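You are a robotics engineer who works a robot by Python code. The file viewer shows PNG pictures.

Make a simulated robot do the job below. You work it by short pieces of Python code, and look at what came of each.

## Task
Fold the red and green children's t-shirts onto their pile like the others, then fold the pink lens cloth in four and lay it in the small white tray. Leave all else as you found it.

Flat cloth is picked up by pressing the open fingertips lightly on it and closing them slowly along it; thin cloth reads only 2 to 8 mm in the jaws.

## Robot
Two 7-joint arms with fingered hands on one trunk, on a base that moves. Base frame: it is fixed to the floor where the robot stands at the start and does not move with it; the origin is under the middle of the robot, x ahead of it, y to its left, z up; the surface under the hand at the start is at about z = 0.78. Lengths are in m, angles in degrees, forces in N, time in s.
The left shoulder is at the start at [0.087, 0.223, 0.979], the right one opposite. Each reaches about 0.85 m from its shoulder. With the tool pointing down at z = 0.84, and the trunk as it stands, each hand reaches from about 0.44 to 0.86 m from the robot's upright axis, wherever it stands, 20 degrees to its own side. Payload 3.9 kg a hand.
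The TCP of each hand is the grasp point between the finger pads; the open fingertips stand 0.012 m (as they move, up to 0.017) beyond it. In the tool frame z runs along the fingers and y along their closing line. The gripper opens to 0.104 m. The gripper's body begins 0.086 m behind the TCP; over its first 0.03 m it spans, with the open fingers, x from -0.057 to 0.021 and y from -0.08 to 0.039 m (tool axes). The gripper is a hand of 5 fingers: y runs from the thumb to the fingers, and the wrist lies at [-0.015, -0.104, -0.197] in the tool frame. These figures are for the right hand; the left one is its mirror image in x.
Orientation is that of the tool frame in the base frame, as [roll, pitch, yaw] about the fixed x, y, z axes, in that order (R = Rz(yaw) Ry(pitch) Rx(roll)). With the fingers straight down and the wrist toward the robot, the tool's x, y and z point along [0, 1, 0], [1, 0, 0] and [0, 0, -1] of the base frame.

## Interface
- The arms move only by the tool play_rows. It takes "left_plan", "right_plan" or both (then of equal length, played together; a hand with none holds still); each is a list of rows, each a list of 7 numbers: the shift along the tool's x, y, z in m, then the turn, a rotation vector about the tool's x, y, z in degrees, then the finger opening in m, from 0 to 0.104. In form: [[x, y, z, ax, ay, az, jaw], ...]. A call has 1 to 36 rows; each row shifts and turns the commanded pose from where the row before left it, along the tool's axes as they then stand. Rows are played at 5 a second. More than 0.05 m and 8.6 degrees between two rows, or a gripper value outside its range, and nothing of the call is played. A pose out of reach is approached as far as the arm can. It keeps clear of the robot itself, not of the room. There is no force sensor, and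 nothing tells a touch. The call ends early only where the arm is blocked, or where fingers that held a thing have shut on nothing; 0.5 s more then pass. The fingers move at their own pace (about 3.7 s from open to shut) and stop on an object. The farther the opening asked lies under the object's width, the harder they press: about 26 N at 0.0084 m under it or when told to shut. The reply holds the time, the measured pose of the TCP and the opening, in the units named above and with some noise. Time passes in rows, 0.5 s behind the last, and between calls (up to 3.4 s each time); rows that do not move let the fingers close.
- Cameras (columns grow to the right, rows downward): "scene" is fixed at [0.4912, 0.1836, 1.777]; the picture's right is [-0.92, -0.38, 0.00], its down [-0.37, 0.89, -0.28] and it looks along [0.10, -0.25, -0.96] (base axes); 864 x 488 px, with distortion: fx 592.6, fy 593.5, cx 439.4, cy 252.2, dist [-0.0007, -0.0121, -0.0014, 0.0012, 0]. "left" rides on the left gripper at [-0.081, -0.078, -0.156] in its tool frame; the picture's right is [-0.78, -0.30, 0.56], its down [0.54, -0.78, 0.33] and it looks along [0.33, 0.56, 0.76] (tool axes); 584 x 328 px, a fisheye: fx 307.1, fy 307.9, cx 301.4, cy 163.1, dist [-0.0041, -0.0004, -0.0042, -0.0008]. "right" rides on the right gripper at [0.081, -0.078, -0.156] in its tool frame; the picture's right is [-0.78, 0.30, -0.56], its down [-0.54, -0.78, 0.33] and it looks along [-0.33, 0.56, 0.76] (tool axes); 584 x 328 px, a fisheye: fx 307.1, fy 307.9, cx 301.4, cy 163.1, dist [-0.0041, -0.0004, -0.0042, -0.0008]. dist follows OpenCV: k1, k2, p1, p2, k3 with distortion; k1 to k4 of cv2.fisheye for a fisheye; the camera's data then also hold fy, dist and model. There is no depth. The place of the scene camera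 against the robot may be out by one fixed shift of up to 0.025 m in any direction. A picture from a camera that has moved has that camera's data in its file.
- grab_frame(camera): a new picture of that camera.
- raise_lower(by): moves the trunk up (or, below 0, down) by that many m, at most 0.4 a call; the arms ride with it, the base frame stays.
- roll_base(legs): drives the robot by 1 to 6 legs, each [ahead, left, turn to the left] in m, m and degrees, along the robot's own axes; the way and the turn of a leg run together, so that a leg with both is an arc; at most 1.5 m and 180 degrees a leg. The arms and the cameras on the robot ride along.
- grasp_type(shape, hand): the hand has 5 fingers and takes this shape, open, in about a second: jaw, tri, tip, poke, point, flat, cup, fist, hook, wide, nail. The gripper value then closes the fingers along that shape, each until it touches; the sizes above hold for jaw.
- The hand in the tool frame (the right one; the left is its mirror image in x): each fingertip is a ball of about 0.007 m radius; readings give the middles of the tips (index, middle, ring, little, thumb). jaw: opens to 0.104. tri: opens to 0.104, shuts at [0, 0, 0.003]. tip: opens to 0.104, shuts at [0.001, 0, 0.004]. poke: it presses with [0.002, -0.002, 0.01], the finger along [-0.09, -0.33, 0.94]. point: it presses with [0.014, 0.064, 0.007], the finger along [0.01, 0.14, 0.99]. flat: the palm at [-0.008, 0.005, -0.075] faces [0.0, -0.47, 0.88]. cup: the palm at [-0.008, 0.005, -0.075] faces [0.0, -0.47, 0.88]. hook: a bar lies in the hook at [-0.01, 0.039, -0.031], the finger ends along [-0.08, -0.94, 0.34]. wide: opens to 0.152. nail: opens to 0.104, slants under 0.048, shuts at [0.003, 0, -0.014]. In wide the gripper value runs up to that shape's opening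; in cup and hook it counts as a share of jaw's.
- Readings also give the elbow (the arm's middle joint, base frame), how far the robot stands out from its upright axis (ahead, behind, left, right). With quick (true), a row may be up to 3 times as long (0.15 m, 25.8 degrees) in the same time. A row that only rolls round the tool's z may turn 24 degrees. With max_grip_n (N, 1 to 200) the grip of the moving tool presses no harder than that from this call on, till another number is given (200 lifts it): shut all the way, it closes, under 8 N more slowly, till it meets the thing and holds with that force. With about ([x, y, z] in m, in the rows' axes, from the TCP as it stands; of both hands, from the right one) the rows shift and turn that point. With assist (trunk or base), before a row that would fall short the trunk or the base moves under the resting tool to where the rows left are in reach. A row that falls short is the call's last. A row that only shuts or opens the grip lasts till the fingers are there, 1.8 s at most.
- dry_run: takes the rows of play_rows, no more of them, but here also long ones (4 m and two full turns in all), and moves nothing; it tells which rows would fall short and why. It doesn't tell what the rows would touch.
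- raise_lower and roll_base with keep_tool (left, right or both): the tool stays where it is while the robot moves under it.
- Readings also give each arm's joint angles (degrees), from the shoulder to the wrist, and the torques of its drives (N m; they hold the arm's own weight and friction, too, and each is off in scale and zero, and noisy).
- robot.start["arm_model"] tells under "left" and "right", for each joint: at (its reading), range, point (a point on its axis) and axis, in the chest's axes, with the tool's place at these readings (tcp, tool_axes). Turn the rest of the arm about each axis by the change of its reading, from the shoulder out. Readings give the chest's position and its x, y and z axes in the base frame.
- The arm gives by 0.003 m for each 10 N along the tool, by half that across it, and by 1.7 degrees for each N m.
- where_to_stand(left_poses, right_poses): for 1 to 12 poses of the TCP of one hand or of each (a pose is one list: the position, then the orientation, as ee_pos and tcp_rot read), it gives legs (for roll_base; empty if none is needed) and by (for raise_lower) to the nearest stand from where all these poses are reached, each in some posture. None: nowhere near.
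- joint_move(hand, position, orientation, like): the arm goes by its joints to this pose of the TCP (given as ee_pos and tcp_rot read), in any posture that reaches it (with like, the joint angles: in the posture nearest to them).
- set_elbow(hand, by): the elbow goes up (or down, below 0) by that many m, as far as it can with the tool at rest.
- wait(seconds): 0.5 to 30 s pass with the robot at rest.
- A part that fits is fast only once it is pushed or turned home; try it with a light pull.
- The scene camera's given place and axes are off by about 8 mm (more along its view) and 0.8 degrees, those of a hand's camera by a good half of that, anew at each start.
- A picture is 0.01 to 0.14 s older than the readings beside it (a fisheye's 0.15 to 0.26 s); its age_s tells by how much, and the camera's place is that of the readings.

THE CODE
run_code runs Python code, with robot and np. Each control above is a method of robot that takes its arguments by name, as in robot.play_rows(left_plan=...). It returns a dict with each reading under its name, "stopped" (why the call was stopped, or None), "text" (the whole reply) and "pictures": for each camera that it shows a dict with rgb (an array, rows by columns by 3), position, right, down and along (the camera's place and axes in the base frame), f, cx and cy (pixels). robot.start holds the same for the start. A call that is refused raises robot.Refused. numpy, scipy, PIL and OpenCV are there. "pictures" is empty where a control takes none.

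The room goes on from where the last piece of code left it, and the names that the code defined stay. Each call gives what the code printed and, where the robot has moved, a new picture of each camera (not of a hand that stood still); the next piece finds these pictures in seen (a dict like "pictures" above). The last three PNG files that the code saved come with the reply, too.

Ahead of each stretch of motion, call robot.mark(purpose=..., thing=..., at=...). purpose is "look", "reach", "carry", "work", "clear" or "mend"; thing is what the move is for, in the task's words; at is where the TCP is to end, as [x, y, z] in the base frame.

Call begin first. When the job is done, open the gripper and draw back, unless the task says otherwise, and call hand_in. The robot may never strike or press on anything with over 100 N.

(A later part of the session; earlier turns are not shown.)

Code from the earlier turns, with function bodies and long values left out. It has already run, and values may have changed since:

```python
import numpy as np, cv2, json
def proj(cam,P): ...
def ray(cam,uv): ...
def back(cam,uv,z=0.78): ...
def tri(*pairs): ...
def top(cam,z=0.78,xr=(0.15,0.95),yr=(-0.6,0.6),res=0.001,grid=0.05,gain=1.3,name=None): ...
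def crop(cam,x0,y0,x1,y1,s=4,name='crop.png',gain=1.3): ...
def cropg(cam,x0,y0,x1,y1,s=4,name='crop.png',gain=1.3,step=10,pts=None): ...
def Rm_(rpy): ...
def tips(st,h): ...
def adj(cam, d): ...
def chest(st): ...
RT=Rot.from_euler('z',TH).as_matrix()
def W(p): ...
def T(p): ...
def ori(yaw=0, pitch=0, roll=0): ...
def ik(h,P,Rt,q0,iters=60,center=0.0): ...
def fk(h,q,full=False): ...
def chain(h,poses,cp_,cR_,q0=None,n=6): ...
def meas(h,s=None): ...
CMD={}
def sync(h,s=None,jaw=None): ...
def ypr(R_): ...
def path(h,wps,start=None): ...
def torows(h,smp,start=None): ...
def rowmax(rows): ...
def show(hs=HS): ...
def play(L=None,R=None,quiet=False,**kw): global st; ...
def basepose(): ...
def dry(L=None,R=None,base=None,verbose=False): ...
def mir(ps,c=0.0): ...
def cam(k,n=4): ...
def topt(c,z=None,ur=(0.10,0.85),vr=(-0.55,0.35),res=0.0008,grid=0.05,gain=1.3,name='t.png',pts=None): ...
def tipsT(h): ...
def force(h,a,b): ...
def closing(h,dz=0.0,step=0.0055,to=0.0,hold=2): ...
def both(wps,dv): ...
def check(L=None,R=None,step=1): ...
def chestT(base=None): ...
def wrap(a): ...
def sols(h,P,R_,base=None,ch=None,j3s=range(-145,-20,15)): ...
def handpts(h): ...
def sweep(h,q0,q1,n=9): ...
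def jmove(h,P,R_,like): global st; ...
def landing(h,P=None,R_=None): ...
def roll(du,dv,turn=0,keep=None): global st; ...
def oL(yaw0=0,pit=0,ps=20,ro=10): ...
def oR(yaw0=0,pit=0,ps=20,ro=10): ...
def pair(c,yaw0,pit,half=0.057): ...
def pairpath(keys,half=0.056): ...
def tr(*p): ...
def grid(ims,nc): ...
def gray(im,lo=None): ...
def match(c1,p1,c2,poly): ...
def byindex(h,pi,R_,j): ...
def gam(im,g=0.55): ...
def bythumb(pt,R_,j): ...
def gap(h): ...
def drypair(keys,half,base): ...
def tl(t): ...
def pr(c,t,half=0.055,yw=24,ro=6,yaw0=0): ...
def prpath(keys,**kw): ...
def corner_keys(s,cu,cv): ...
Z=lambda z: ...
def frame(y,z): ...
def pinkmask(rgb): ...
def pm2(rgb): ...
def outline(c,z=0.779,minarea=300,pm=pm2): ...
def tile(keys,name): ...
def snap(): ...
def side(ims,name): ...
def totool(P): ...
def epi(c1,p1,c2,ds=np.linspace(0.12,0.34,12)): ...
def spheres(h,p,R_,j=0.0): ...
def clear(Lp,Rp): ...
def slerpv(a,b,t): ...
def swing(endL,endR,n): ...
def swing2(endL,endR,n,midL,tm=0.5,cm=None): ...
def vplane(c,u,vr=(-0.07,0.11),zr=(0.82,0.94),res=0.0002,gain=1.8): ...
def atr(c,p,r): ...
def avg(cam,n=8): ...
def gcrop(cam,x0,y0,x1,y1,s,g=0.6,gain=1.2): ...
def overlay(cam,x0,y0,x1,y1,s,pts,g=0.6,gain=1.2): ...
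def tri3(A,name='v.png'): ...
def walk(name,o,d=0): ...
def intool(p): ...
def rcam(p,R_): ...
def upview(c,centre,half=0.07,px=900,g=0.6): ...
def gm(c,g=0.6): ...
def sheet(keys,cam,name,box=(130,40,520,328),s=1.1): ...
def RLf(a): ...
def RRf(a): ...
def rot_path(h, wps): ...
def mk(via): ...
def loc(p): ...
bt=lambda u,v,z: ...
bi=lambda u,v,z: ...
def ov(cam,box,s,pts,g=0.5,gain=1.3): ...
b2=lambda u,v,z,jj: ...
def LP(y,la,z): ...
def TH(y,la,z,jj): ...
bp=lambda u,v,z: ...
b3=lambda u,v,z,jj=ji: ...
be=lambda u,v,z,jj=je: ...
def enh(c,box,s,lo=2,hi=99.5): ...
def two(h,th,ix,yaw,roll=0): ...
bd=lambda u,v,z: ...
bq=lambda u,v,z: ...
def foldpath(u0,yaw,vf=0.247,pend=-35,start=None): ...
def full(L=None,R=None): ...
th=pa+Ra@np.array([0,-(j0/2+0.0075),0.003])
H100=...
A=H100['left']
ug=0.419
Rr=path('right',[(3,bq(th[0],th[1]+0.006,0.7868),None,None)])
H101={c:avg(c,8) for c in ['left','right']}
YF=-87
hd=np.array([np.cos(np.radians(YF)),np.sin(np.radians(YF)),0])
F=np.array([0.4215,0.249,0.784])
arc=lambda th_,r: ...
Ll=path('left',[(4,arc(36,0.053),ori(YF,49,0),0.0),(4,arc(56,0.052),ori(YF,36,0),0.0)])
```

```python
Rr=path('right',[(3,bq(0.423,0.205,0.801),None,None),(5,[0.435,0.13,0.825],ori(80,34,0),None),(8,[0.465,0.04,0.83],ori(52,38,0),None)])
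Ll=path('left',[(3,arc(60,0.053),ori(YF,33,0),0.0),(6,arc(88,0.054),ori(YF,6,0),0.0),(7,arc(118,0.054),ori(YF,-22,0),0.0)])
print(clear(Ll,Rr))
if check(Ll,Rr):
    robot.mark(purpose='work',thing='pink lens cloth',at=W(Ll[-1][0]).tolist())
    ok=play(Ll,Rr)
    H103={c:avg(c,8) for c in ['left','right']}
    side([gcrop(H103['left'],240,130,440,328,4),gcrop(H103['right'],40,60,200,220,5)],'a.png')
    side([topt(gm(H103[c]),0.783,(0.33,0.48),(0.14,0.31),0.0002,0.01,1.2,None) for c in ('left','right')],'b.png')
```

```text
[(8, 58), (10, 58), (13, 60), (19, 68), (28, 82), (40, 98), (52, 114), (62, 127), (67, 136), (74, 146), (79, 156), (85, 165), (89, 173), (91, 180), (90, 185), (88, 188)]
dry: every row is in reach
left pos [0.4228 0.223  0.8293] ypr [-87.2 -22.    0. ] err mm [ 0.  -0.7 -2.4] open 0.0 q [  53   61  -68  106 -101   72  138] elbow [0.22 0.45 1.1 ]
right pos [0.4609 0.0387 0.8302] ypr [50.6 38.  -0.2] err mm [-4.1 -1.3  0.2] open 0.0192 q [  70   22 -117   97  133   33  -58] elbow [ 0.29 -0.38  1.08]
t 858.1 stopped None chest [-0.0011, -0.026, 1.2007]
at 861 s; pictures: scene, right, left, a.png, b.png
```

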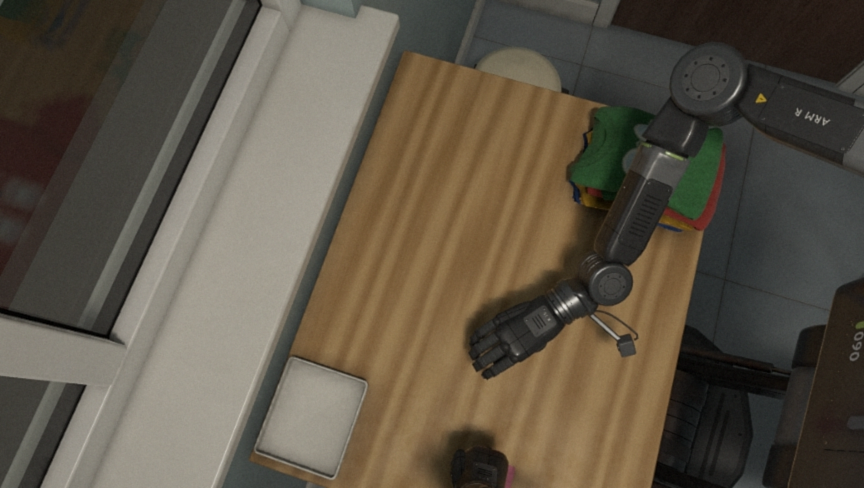

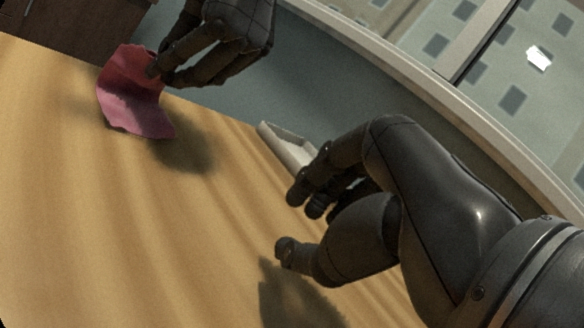

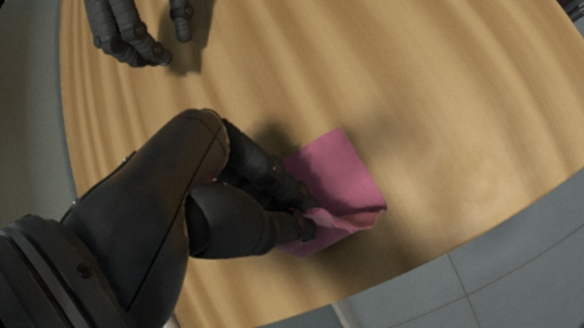

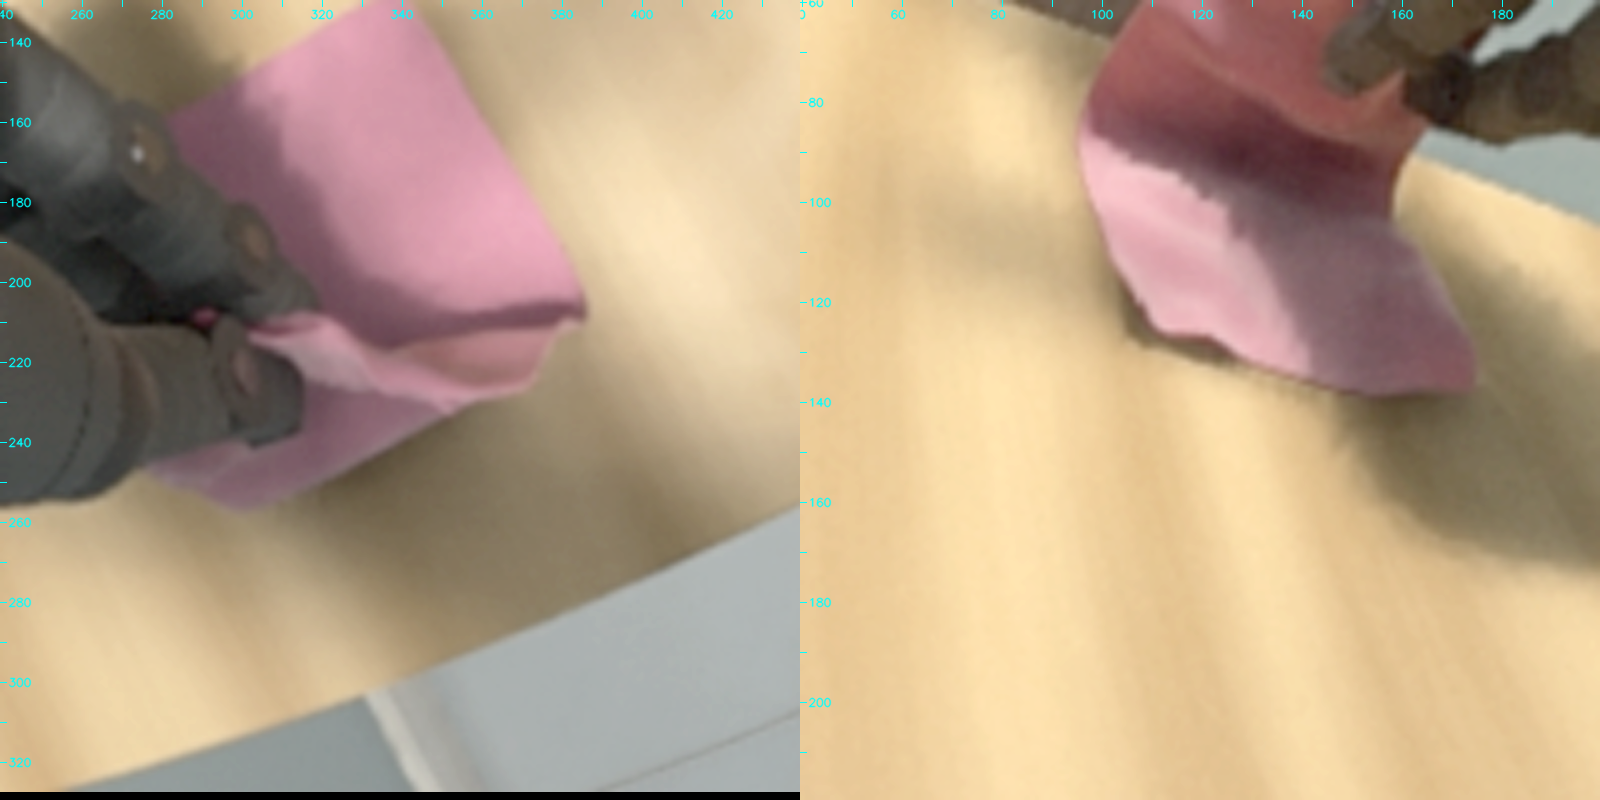

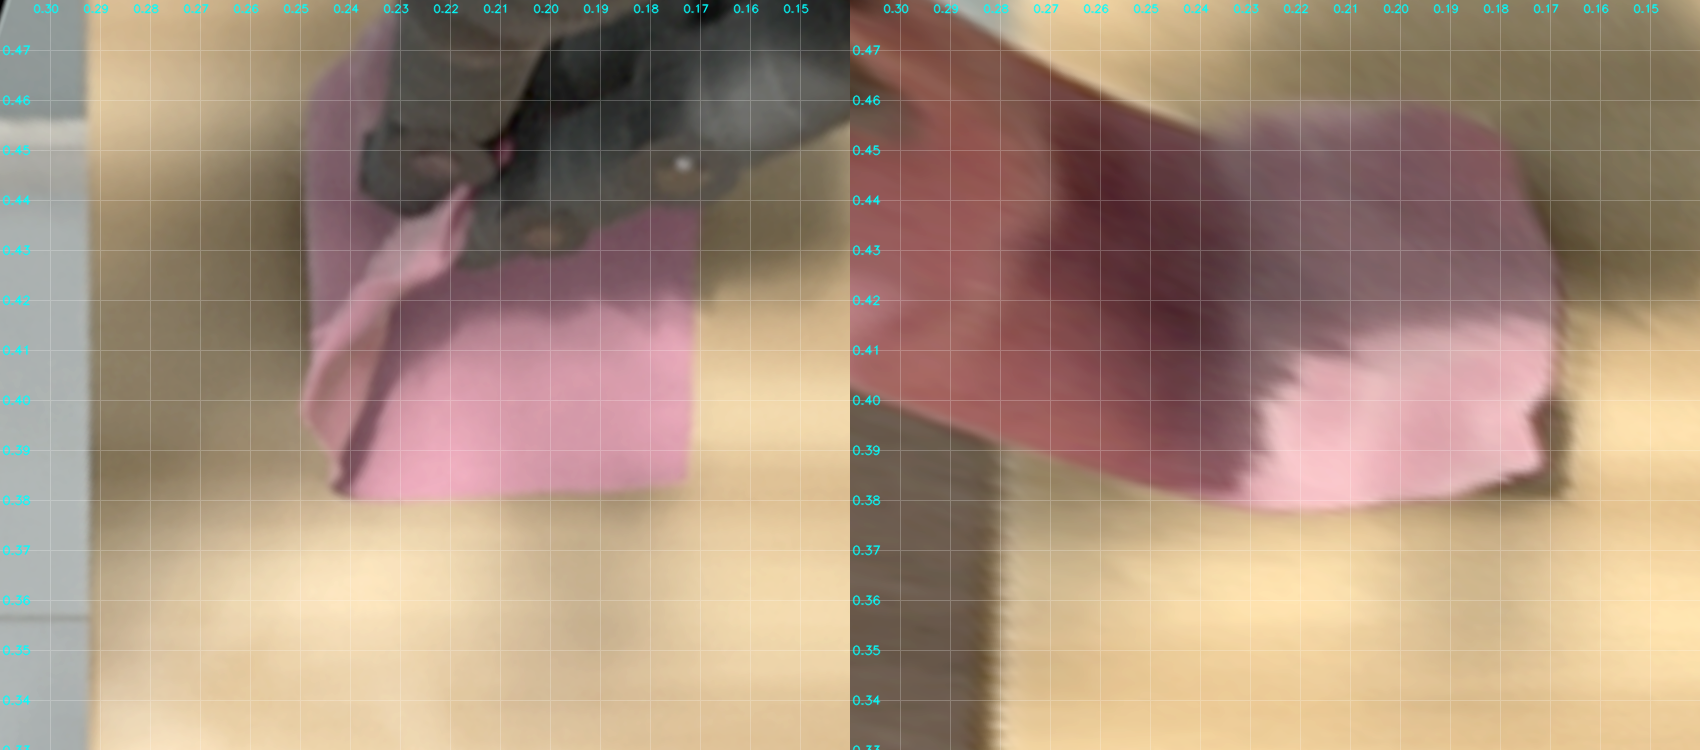

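```python
Ll=path('left',[(8,[0.4235,0.196,0.815],ori(YF,-36,0),0.0)])
print(clear(Ll,[CMD['right']]))
if check(Ll,None):
    ok=play(Ll,None)
    H104={c:avg(c,8) for c in ['left','right']}
    side([gcrop(H104['left'],240,130,440,328,4),gcrop(H104['right'],60,30,220,190,5)],'a.png')
    side([topt(gm(H104[c]),0.783,(0.33,0.48),(0.12,0.29),0.0002,0.01,1.2,None) for c in ('left','right')],'b.png')
```

```text
[(83, 187), (78, 183), (71, 179), (64, 175), (56, 171), (49, 167), (44, 164), (40, 162)]
dry: every row is in reach
left pos [0.4235 0.195  0.8131] ypr [-86.9 -35.7  -0.2] err mm [ 0.  -1.  -1.9] open 0.0 q [  56   49  -74  104 -114   83  151] elbow [0.26 0.41 1.07]
t 867.0 stopped None chest [-0.0007, -0.0265, 1.2007]
at 867 s; pictures: scene, left, a.png, b.png
```

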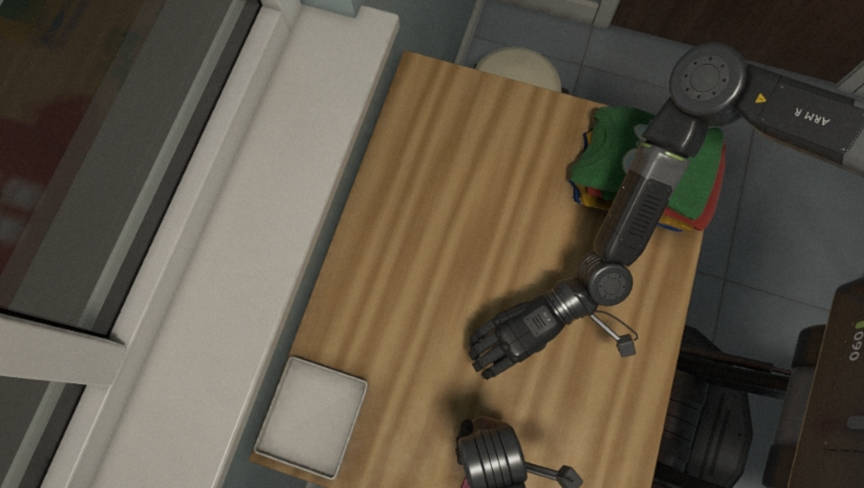

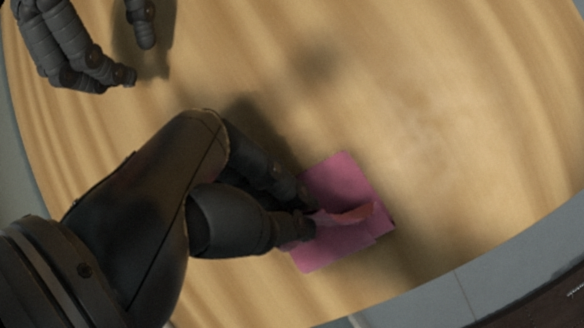

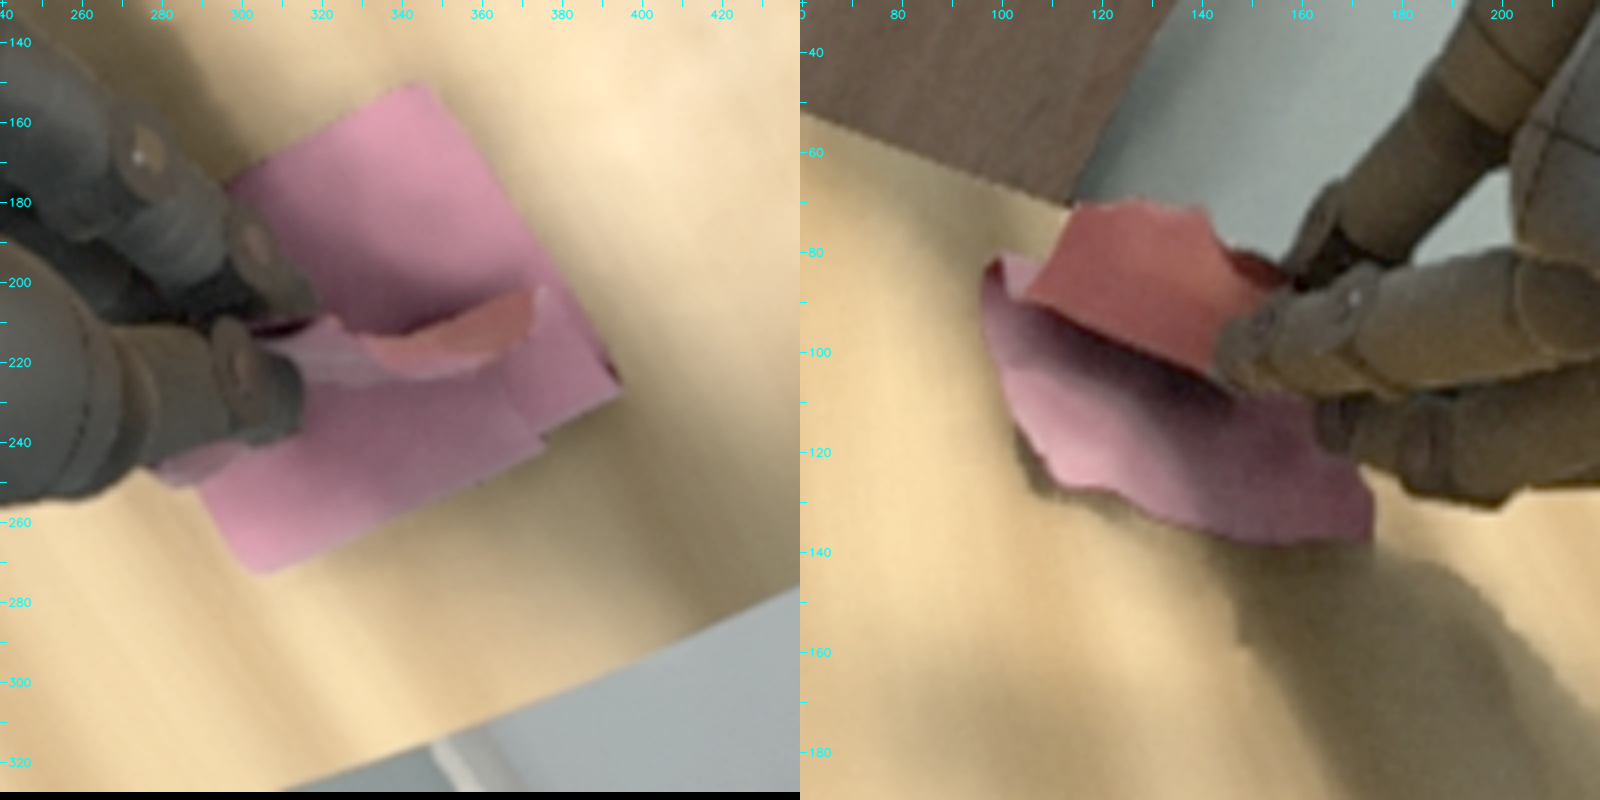

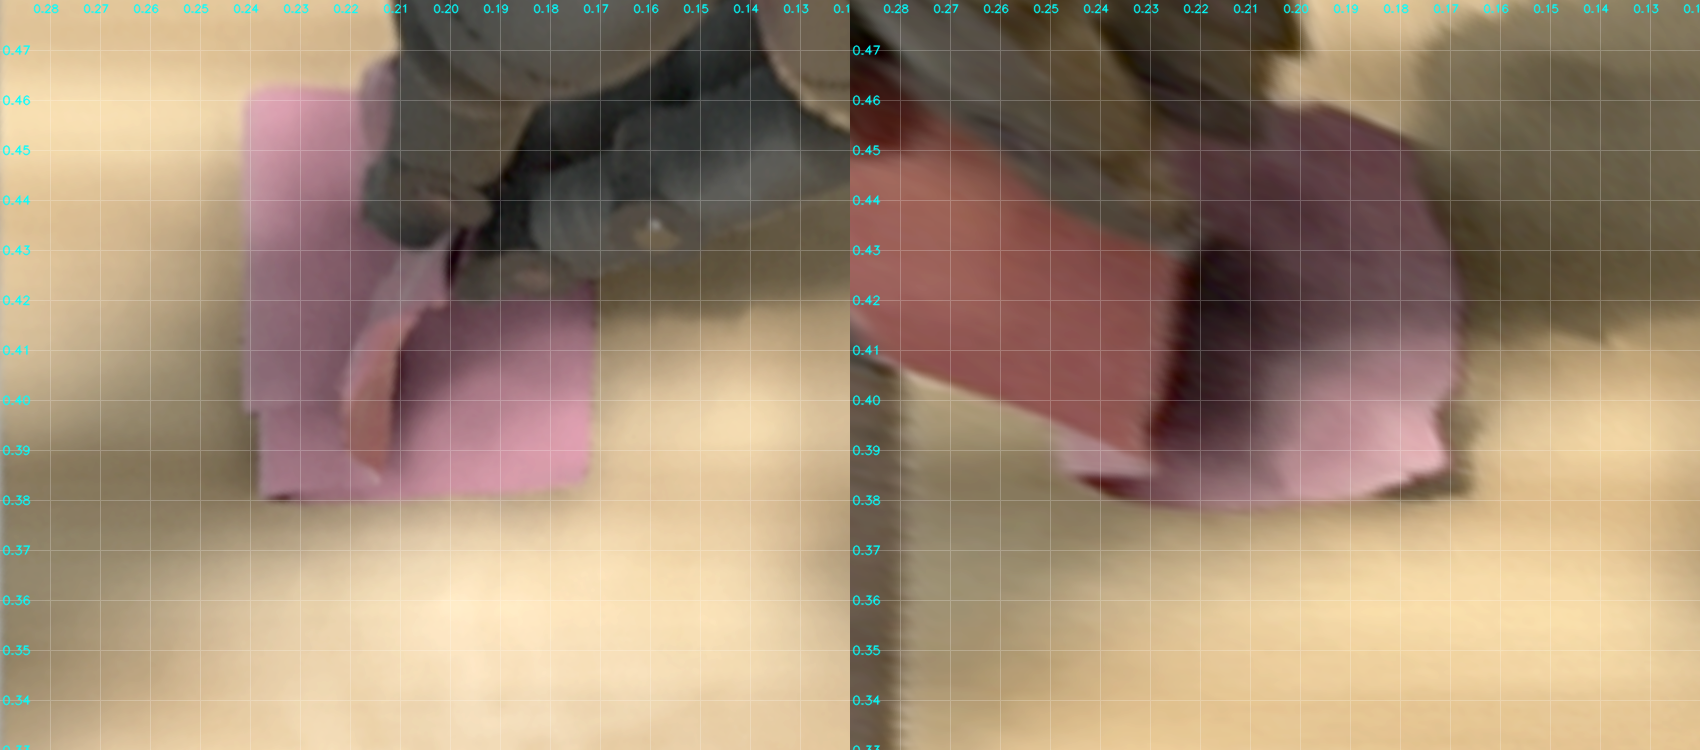

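```python
Ll=path('left',[(7,[0.424,0.1825,0.7995],ori(YF,-42,0),0.0)])
print(clear(Ll,[CMD['right']]))
if check(Ll,None):
    ok=play(Ll,None)
    H105={c:avg(c,8) for c in ['left','right']}
    side([gcrop(H105['left'],240,130,440,328,4),gcrop(H105['right'],60,30,220,190,5)],'a.png')
    side([topt(gm(H105[c]),0.783,(0.33,0.48),(0.12,0.29),0.0002,0.01,1.2,None) for c in ('left','right')],'b.png')
    print(tipsT('left').round(4))
```

```text
[(38, 161), (35, 160), (33, 158), (30, 155), (27, 154), (24, 152), (22, 151)]
dry: every row is in reach
left pos [0.4246 0.1816 0.7979] ypr [-86.8 -41.9   0. ] err mm [ 0.6 -0.9 -1.6] open 0.0 q [  57   43  -77  101 -119   88  155] elbow [0.28 0.38 1.06]
t 868.8 stopped None chest [-0.0006, -0.0267, 1.2007]
[[0.416  0.1803 0.791 ]
 [0.4352 0.1839 0.7926]
 [0.4527 0.1842 0.799 ]
 [0.4677 0.1753 0.8067]
 [0.424  0.1881 0.7992]]
at 870 s; pictures: scene, left, a.png, b.png
```

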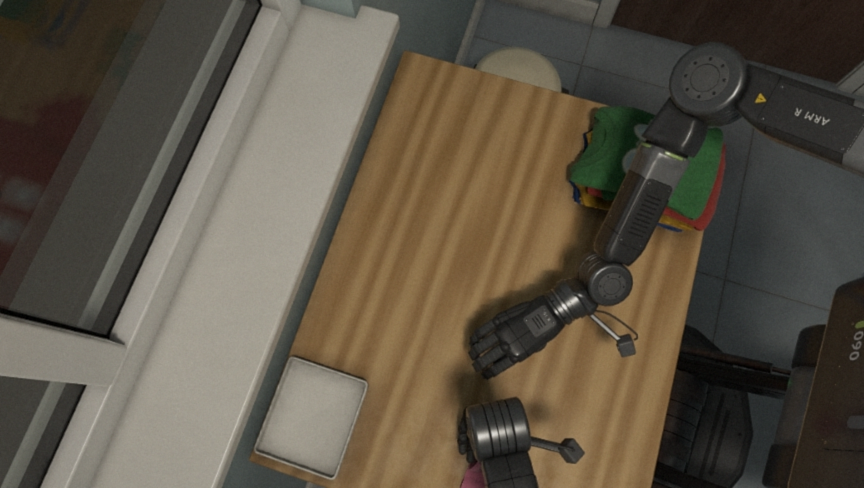

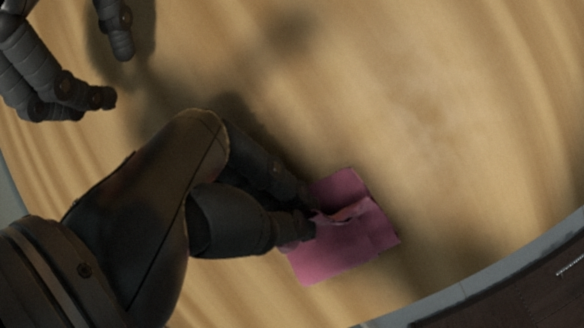

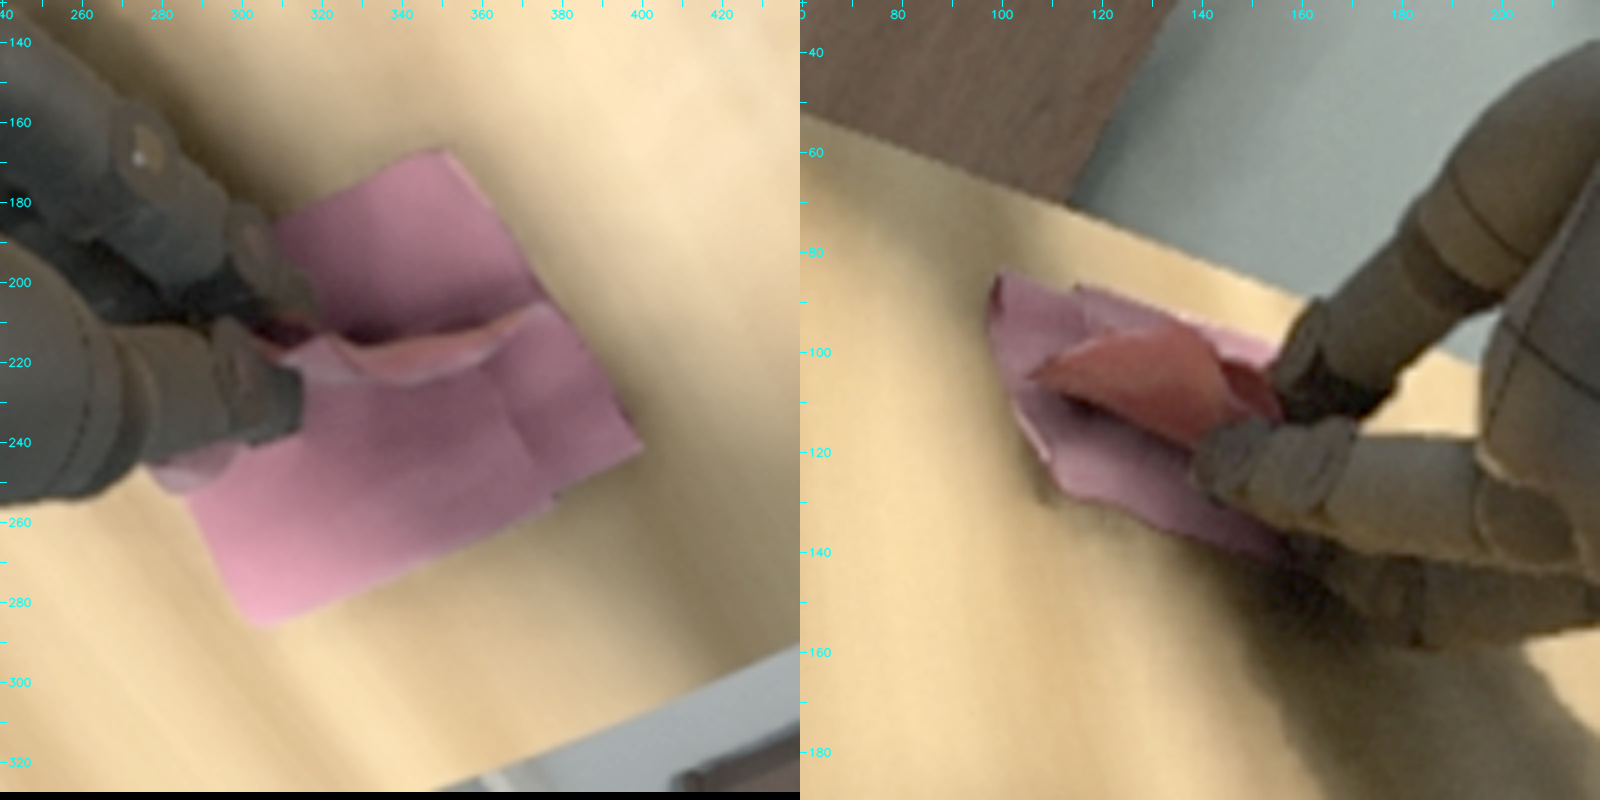

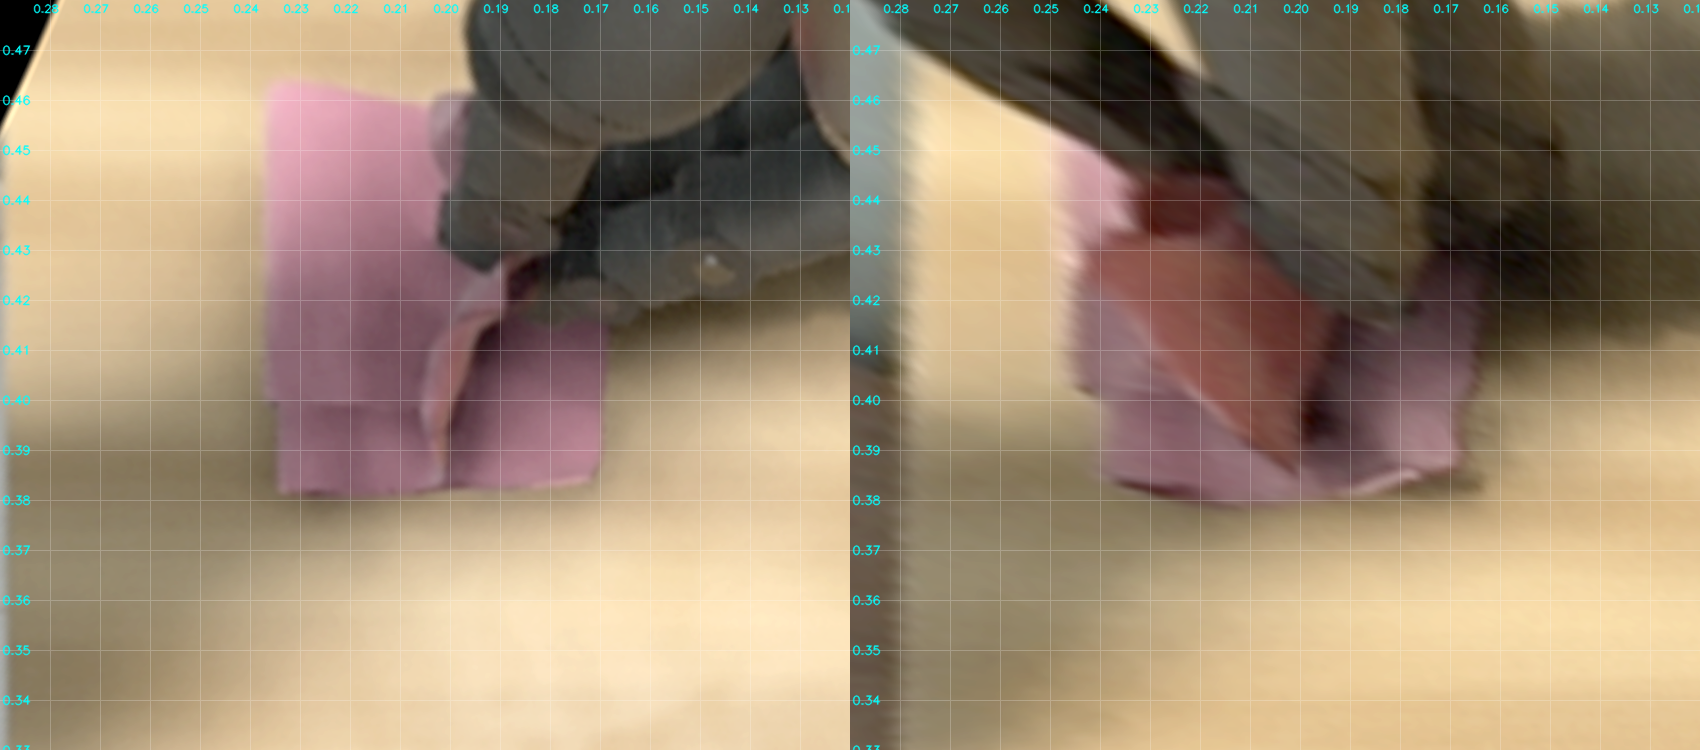

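```python
def lt(u,v,z,pit,jj,yaw=None,roll=0):
    R_=ori(YF if yaw is None else yaw,pit,roll); return bythumb([u,v,z],R_,jj),R_,jj
Ll=path('left',[(3,*lt(0.423,0.190,0.8025,-27,0.006)),(3,*lt(0.422,0.188,0.798,-12,0.016)),(3,*lt(0.421,0.184,0.7915,-3,0.022)),(2,None,None,None),(5,*lt(0.419,0.20,0.818,0,0.016))])
for q in Ll: print((q[0]+q[1]@np.array([0,-(q[2]/2+0.0075),0.003])).round(4),(q[0]+q[1]@np.array([-0.0056,(q[2]/2+0.0075),0.004])).round(4))
print(clear(Ll,[CMD['right']]))
if check(Ll,None):
    ok=play(Ll,None)
    H106={c:avg(c,8) for c in ['left','right']}
    side([gcrop(H106['left'],240,130,440,328,4),gcrop(H106['right'],60,30,220,190,5)],'a.png')
    side([topt(gm(H106[c]),0.786,(0.33,0.48),(0.12,0.29),0.0002,0.01,1.2,None) for c in ('left','right')],'b.png')
```

```text
[0.4235 0.1904 0.8025] [0.4185 0.1772 0.7914]
[0.4232 0.1903 0.8026] [0.4185 0.1744 0.7917]
[0.423  0.19   0.8025] [0.4184 0.1715 0.7921]
[0.4227 0.1896 0.8016] [0.4183 0.1672 0.7916]
[0.4223 0.1888 0.8   ] [0.4181 0.1624 0.7909]
[0.422 0.188 0.798] [0.418  0.1576 0.7906]
[0.4216 0.1863 0.7958] [0.4177 0.1536 0.7897]
[0.4212 0.1847 0.7934] [0.4175 0.1497 0.7887]
[0.421  0.184  0.7915] [0.4173 0.1469 0.7886]
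[0.421  0.184  0.7915] [0.4173 0.1469 0.7886]
[0.421  0.184  0.7915] [0.4173 0.1469 0.7886]
[0.4207 0.1859 0.7949] [0.417  0.1499 0.7924]
[0.4203 0.1898 0.8011] [0.4165 0.155  0.7991]
[0.4197 0.1942 0.8083] [0.4159 0.1606 0.8066]
[0.4193 0.1981 0.8145] [0.4153 0.1657 0.8132]
[0.419 0.2   0.818] [0.415  0.1687 0.817 ]
[(27, 151), (29, 150), (32, 148), (36, 147), (41, 144), (46, 143), (46, 141), (46, 139), (47, 137), (47, 137), (47, 137), (49, 139), (54, 142), (61, 146), (67, 149), (71, 152)]
dry: every row is in reach
left pos [0.4196 0.1836 0.8191] ypr [-86.9   0.1   0. ] err mm [-0.2 -0.9 -1.9] open 0.0158 q [ 42  63 -61 102 -82  56 121] elbow [0.19 0.47 1.08]
t 874.0 stopped None chest [-0.0014, -0.0259, 1.2017]
at 874 s; pictures: scene, left, a.png, b.png
```

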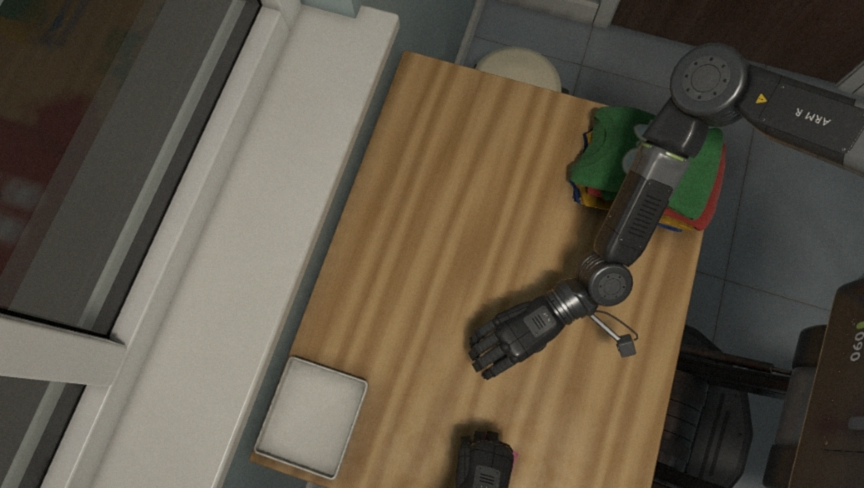

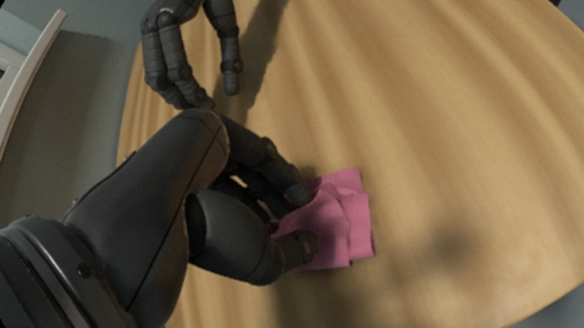

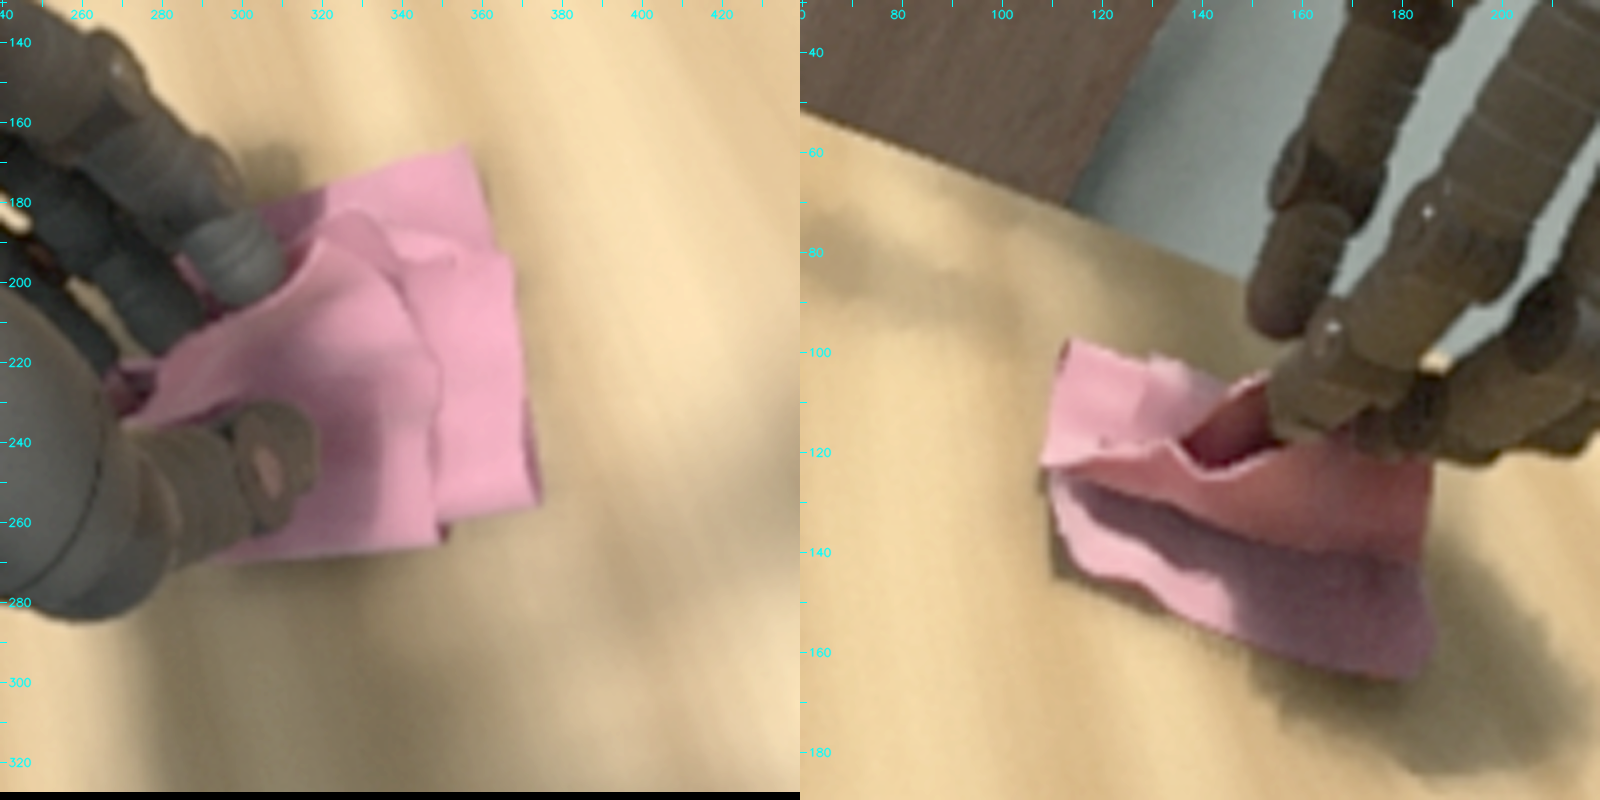

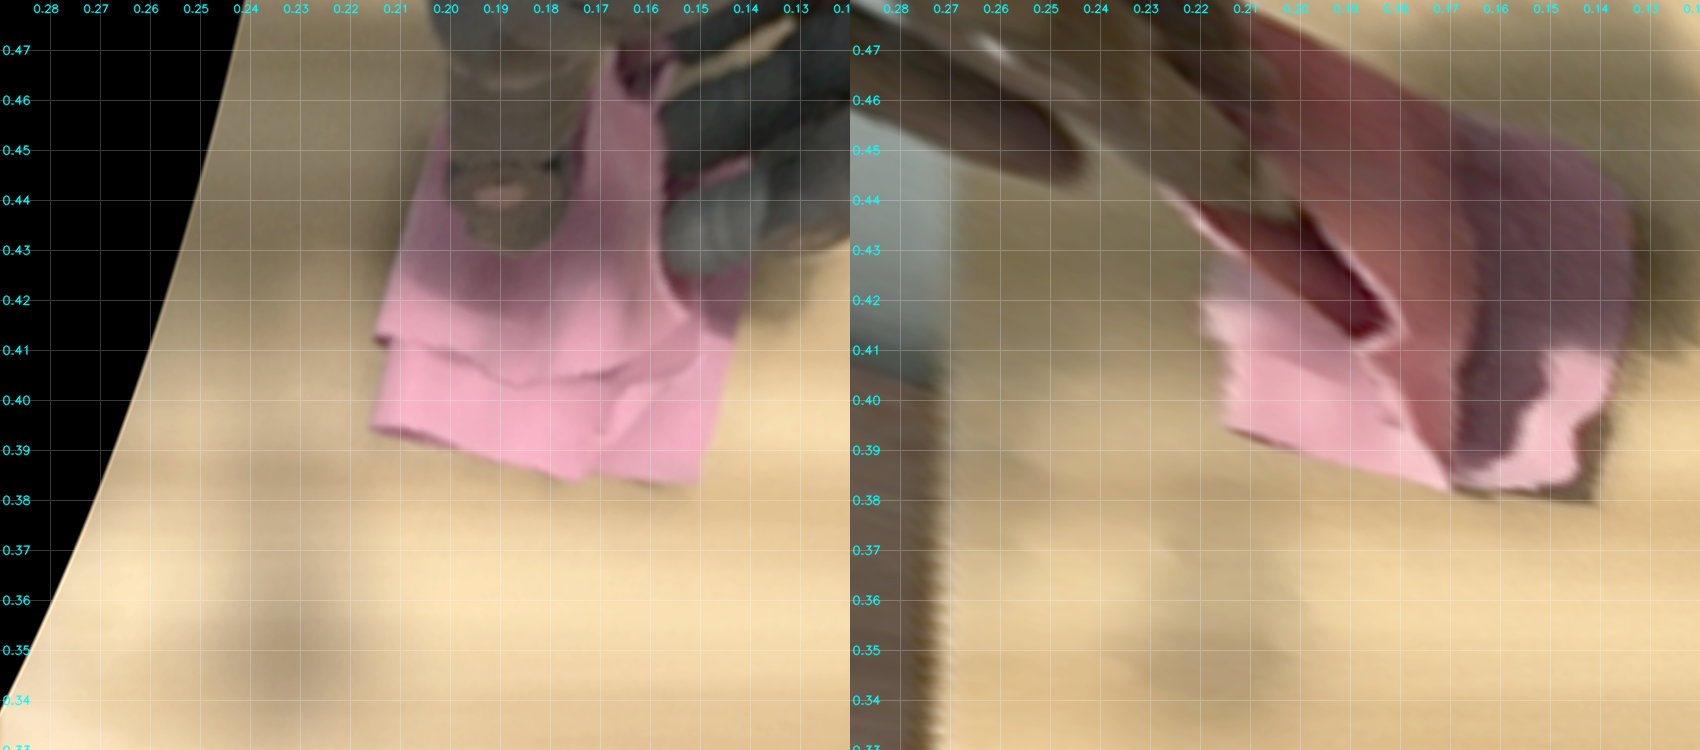

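```python
YS=-100
Ll=path('left',[(3,*lt(0.422,0.204,0.829,1,0.013,-92,-1)),(4,*lt(0.427,0.207,0.815,2,0.013,YS,-4)),(4,*lt(0.426,0.2005,0.7915,4,0.013,YS,-4)),(8,*lt(0.426,0.2005,0.791,2.5,0.038,YS,-4)),(2,None,None,None)])
for q in Ll: print((q[0]+q[1]@np.array([0,-(q[2]/2+0.0075),0.003])).round(4),(q[0]+q[1]@np.array([0.011,(q[2]/2+0.0075),0.004])).round(4))
print(clear(Ll,[CMD['right']]))
if check(Ll,None):
    robot.mark(purpose='work',thing='pink lens cloth',at=W(Ll[-1][0]).tolist())
    ok=play(Ll,None)
    H107={c:avg(c,8) for c in ['left','right']}
    side([gcrop(H107['left'],240,130,440,328,4),gcrop(H107['right'],60,50,220,210,5)],'a.png')
    side([topt(gm(H107[c]),0.786,(0.33,0.48),(0.10,0.27),0.0002,0.01,1.2,None) for c in ('left','right')],'b.png')
    print(tipsT('left').round(4))
```

```text
[0.4198 0.2009 0.8211] [0.4315 0.1711 0.8202]
[0.4209 0.2026 0.8259] [0.4317 0.1735 0.8251]
[0.422 0.204 0.829] [0.432  0.1756 0.8283]
[0.4233 0.205  0.827 ] [0.4323 0.1763 0.8262]
[0.4247 0.2059 0.8235] [0.4327 0.1769 0.8227]
[0.4261 0.2066 0.8193] [0.433  0.1774 0.8185]
[0.427 0.207 0.815] [0.4329 0.1775 0.8142]
[0.4268 0.206  0.809 ] [0.4328 0.1765 0.8084]
[0.4266 0.2043 0.8018] [0.4326 0.1748 0.8015]
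[0.4263 0.2023 0.7953] [0.4323 0.1728 0.7953]
[0.426  0.2005 0.7915] [0.432  0.171  0.7917]
[0.426  0.2004 0.7914] [0.4315 0.1678 0.7917]
[0.4259 0.2001 0.7913] [0.4309 0.1644 0.7917]
[0.4259 0.1997 0.7912] [0.4303 0.161  0.7916]
[0.4258 0.1994 0.7911] [0.4297 0.1576 0.7916]
[0.4258 0.1992 0.7911] [0.4291 0.1543 0.7916]
[0.4258 0.1993 0.791 ] [0.4286 0.1513 0.7916]
[0.4259 0.1997 0.791 ] [0.4281 0.1486 0.7916]
[0.426  0.2005 0.791 ] [0.4277 0.1464 0.7915]
[0.426  0.2005 0.791 ] [0.4277 0.1464 0.7915]
[0.426  0.2005 0.791 ] [0.4277 0.1464 0.7915]
[(72, 153), (74, 155), (77, 156), (76, 157), (75, 158), (74, 158), (72, 159), (71, 159), (70, 158), (68, 157), (68, 156), (65, 155), (62, 153), (59, 152), (57, 150), (54, 148), (52, 147), (50, 146), (48, 146), (48, 146), (48, 146)]
dry: every row is in reach
left pos [0.4216 0.1745 0.7936] ypr [-100.1    2.5   -4.2] err mm [-0.1  0.  -1.5] open 0.0329 q [ 44  55 -62  90 -75  67 105] elbow [0.22 0.44 1.06]
t 878.7 stopped None chest [-0.0012, -0.026, 1.2017]
[[0.4133 0.1546 0.792 ]
 [0.4279 0.1489 0.7892]
 [0.4451 0.1496 0.7928]
 [0.4608 0.1449 0.8029]
 [0.4236 0.1935 0.7904]]
at 879 s; pictures: scene, left, a.png, b.png
```

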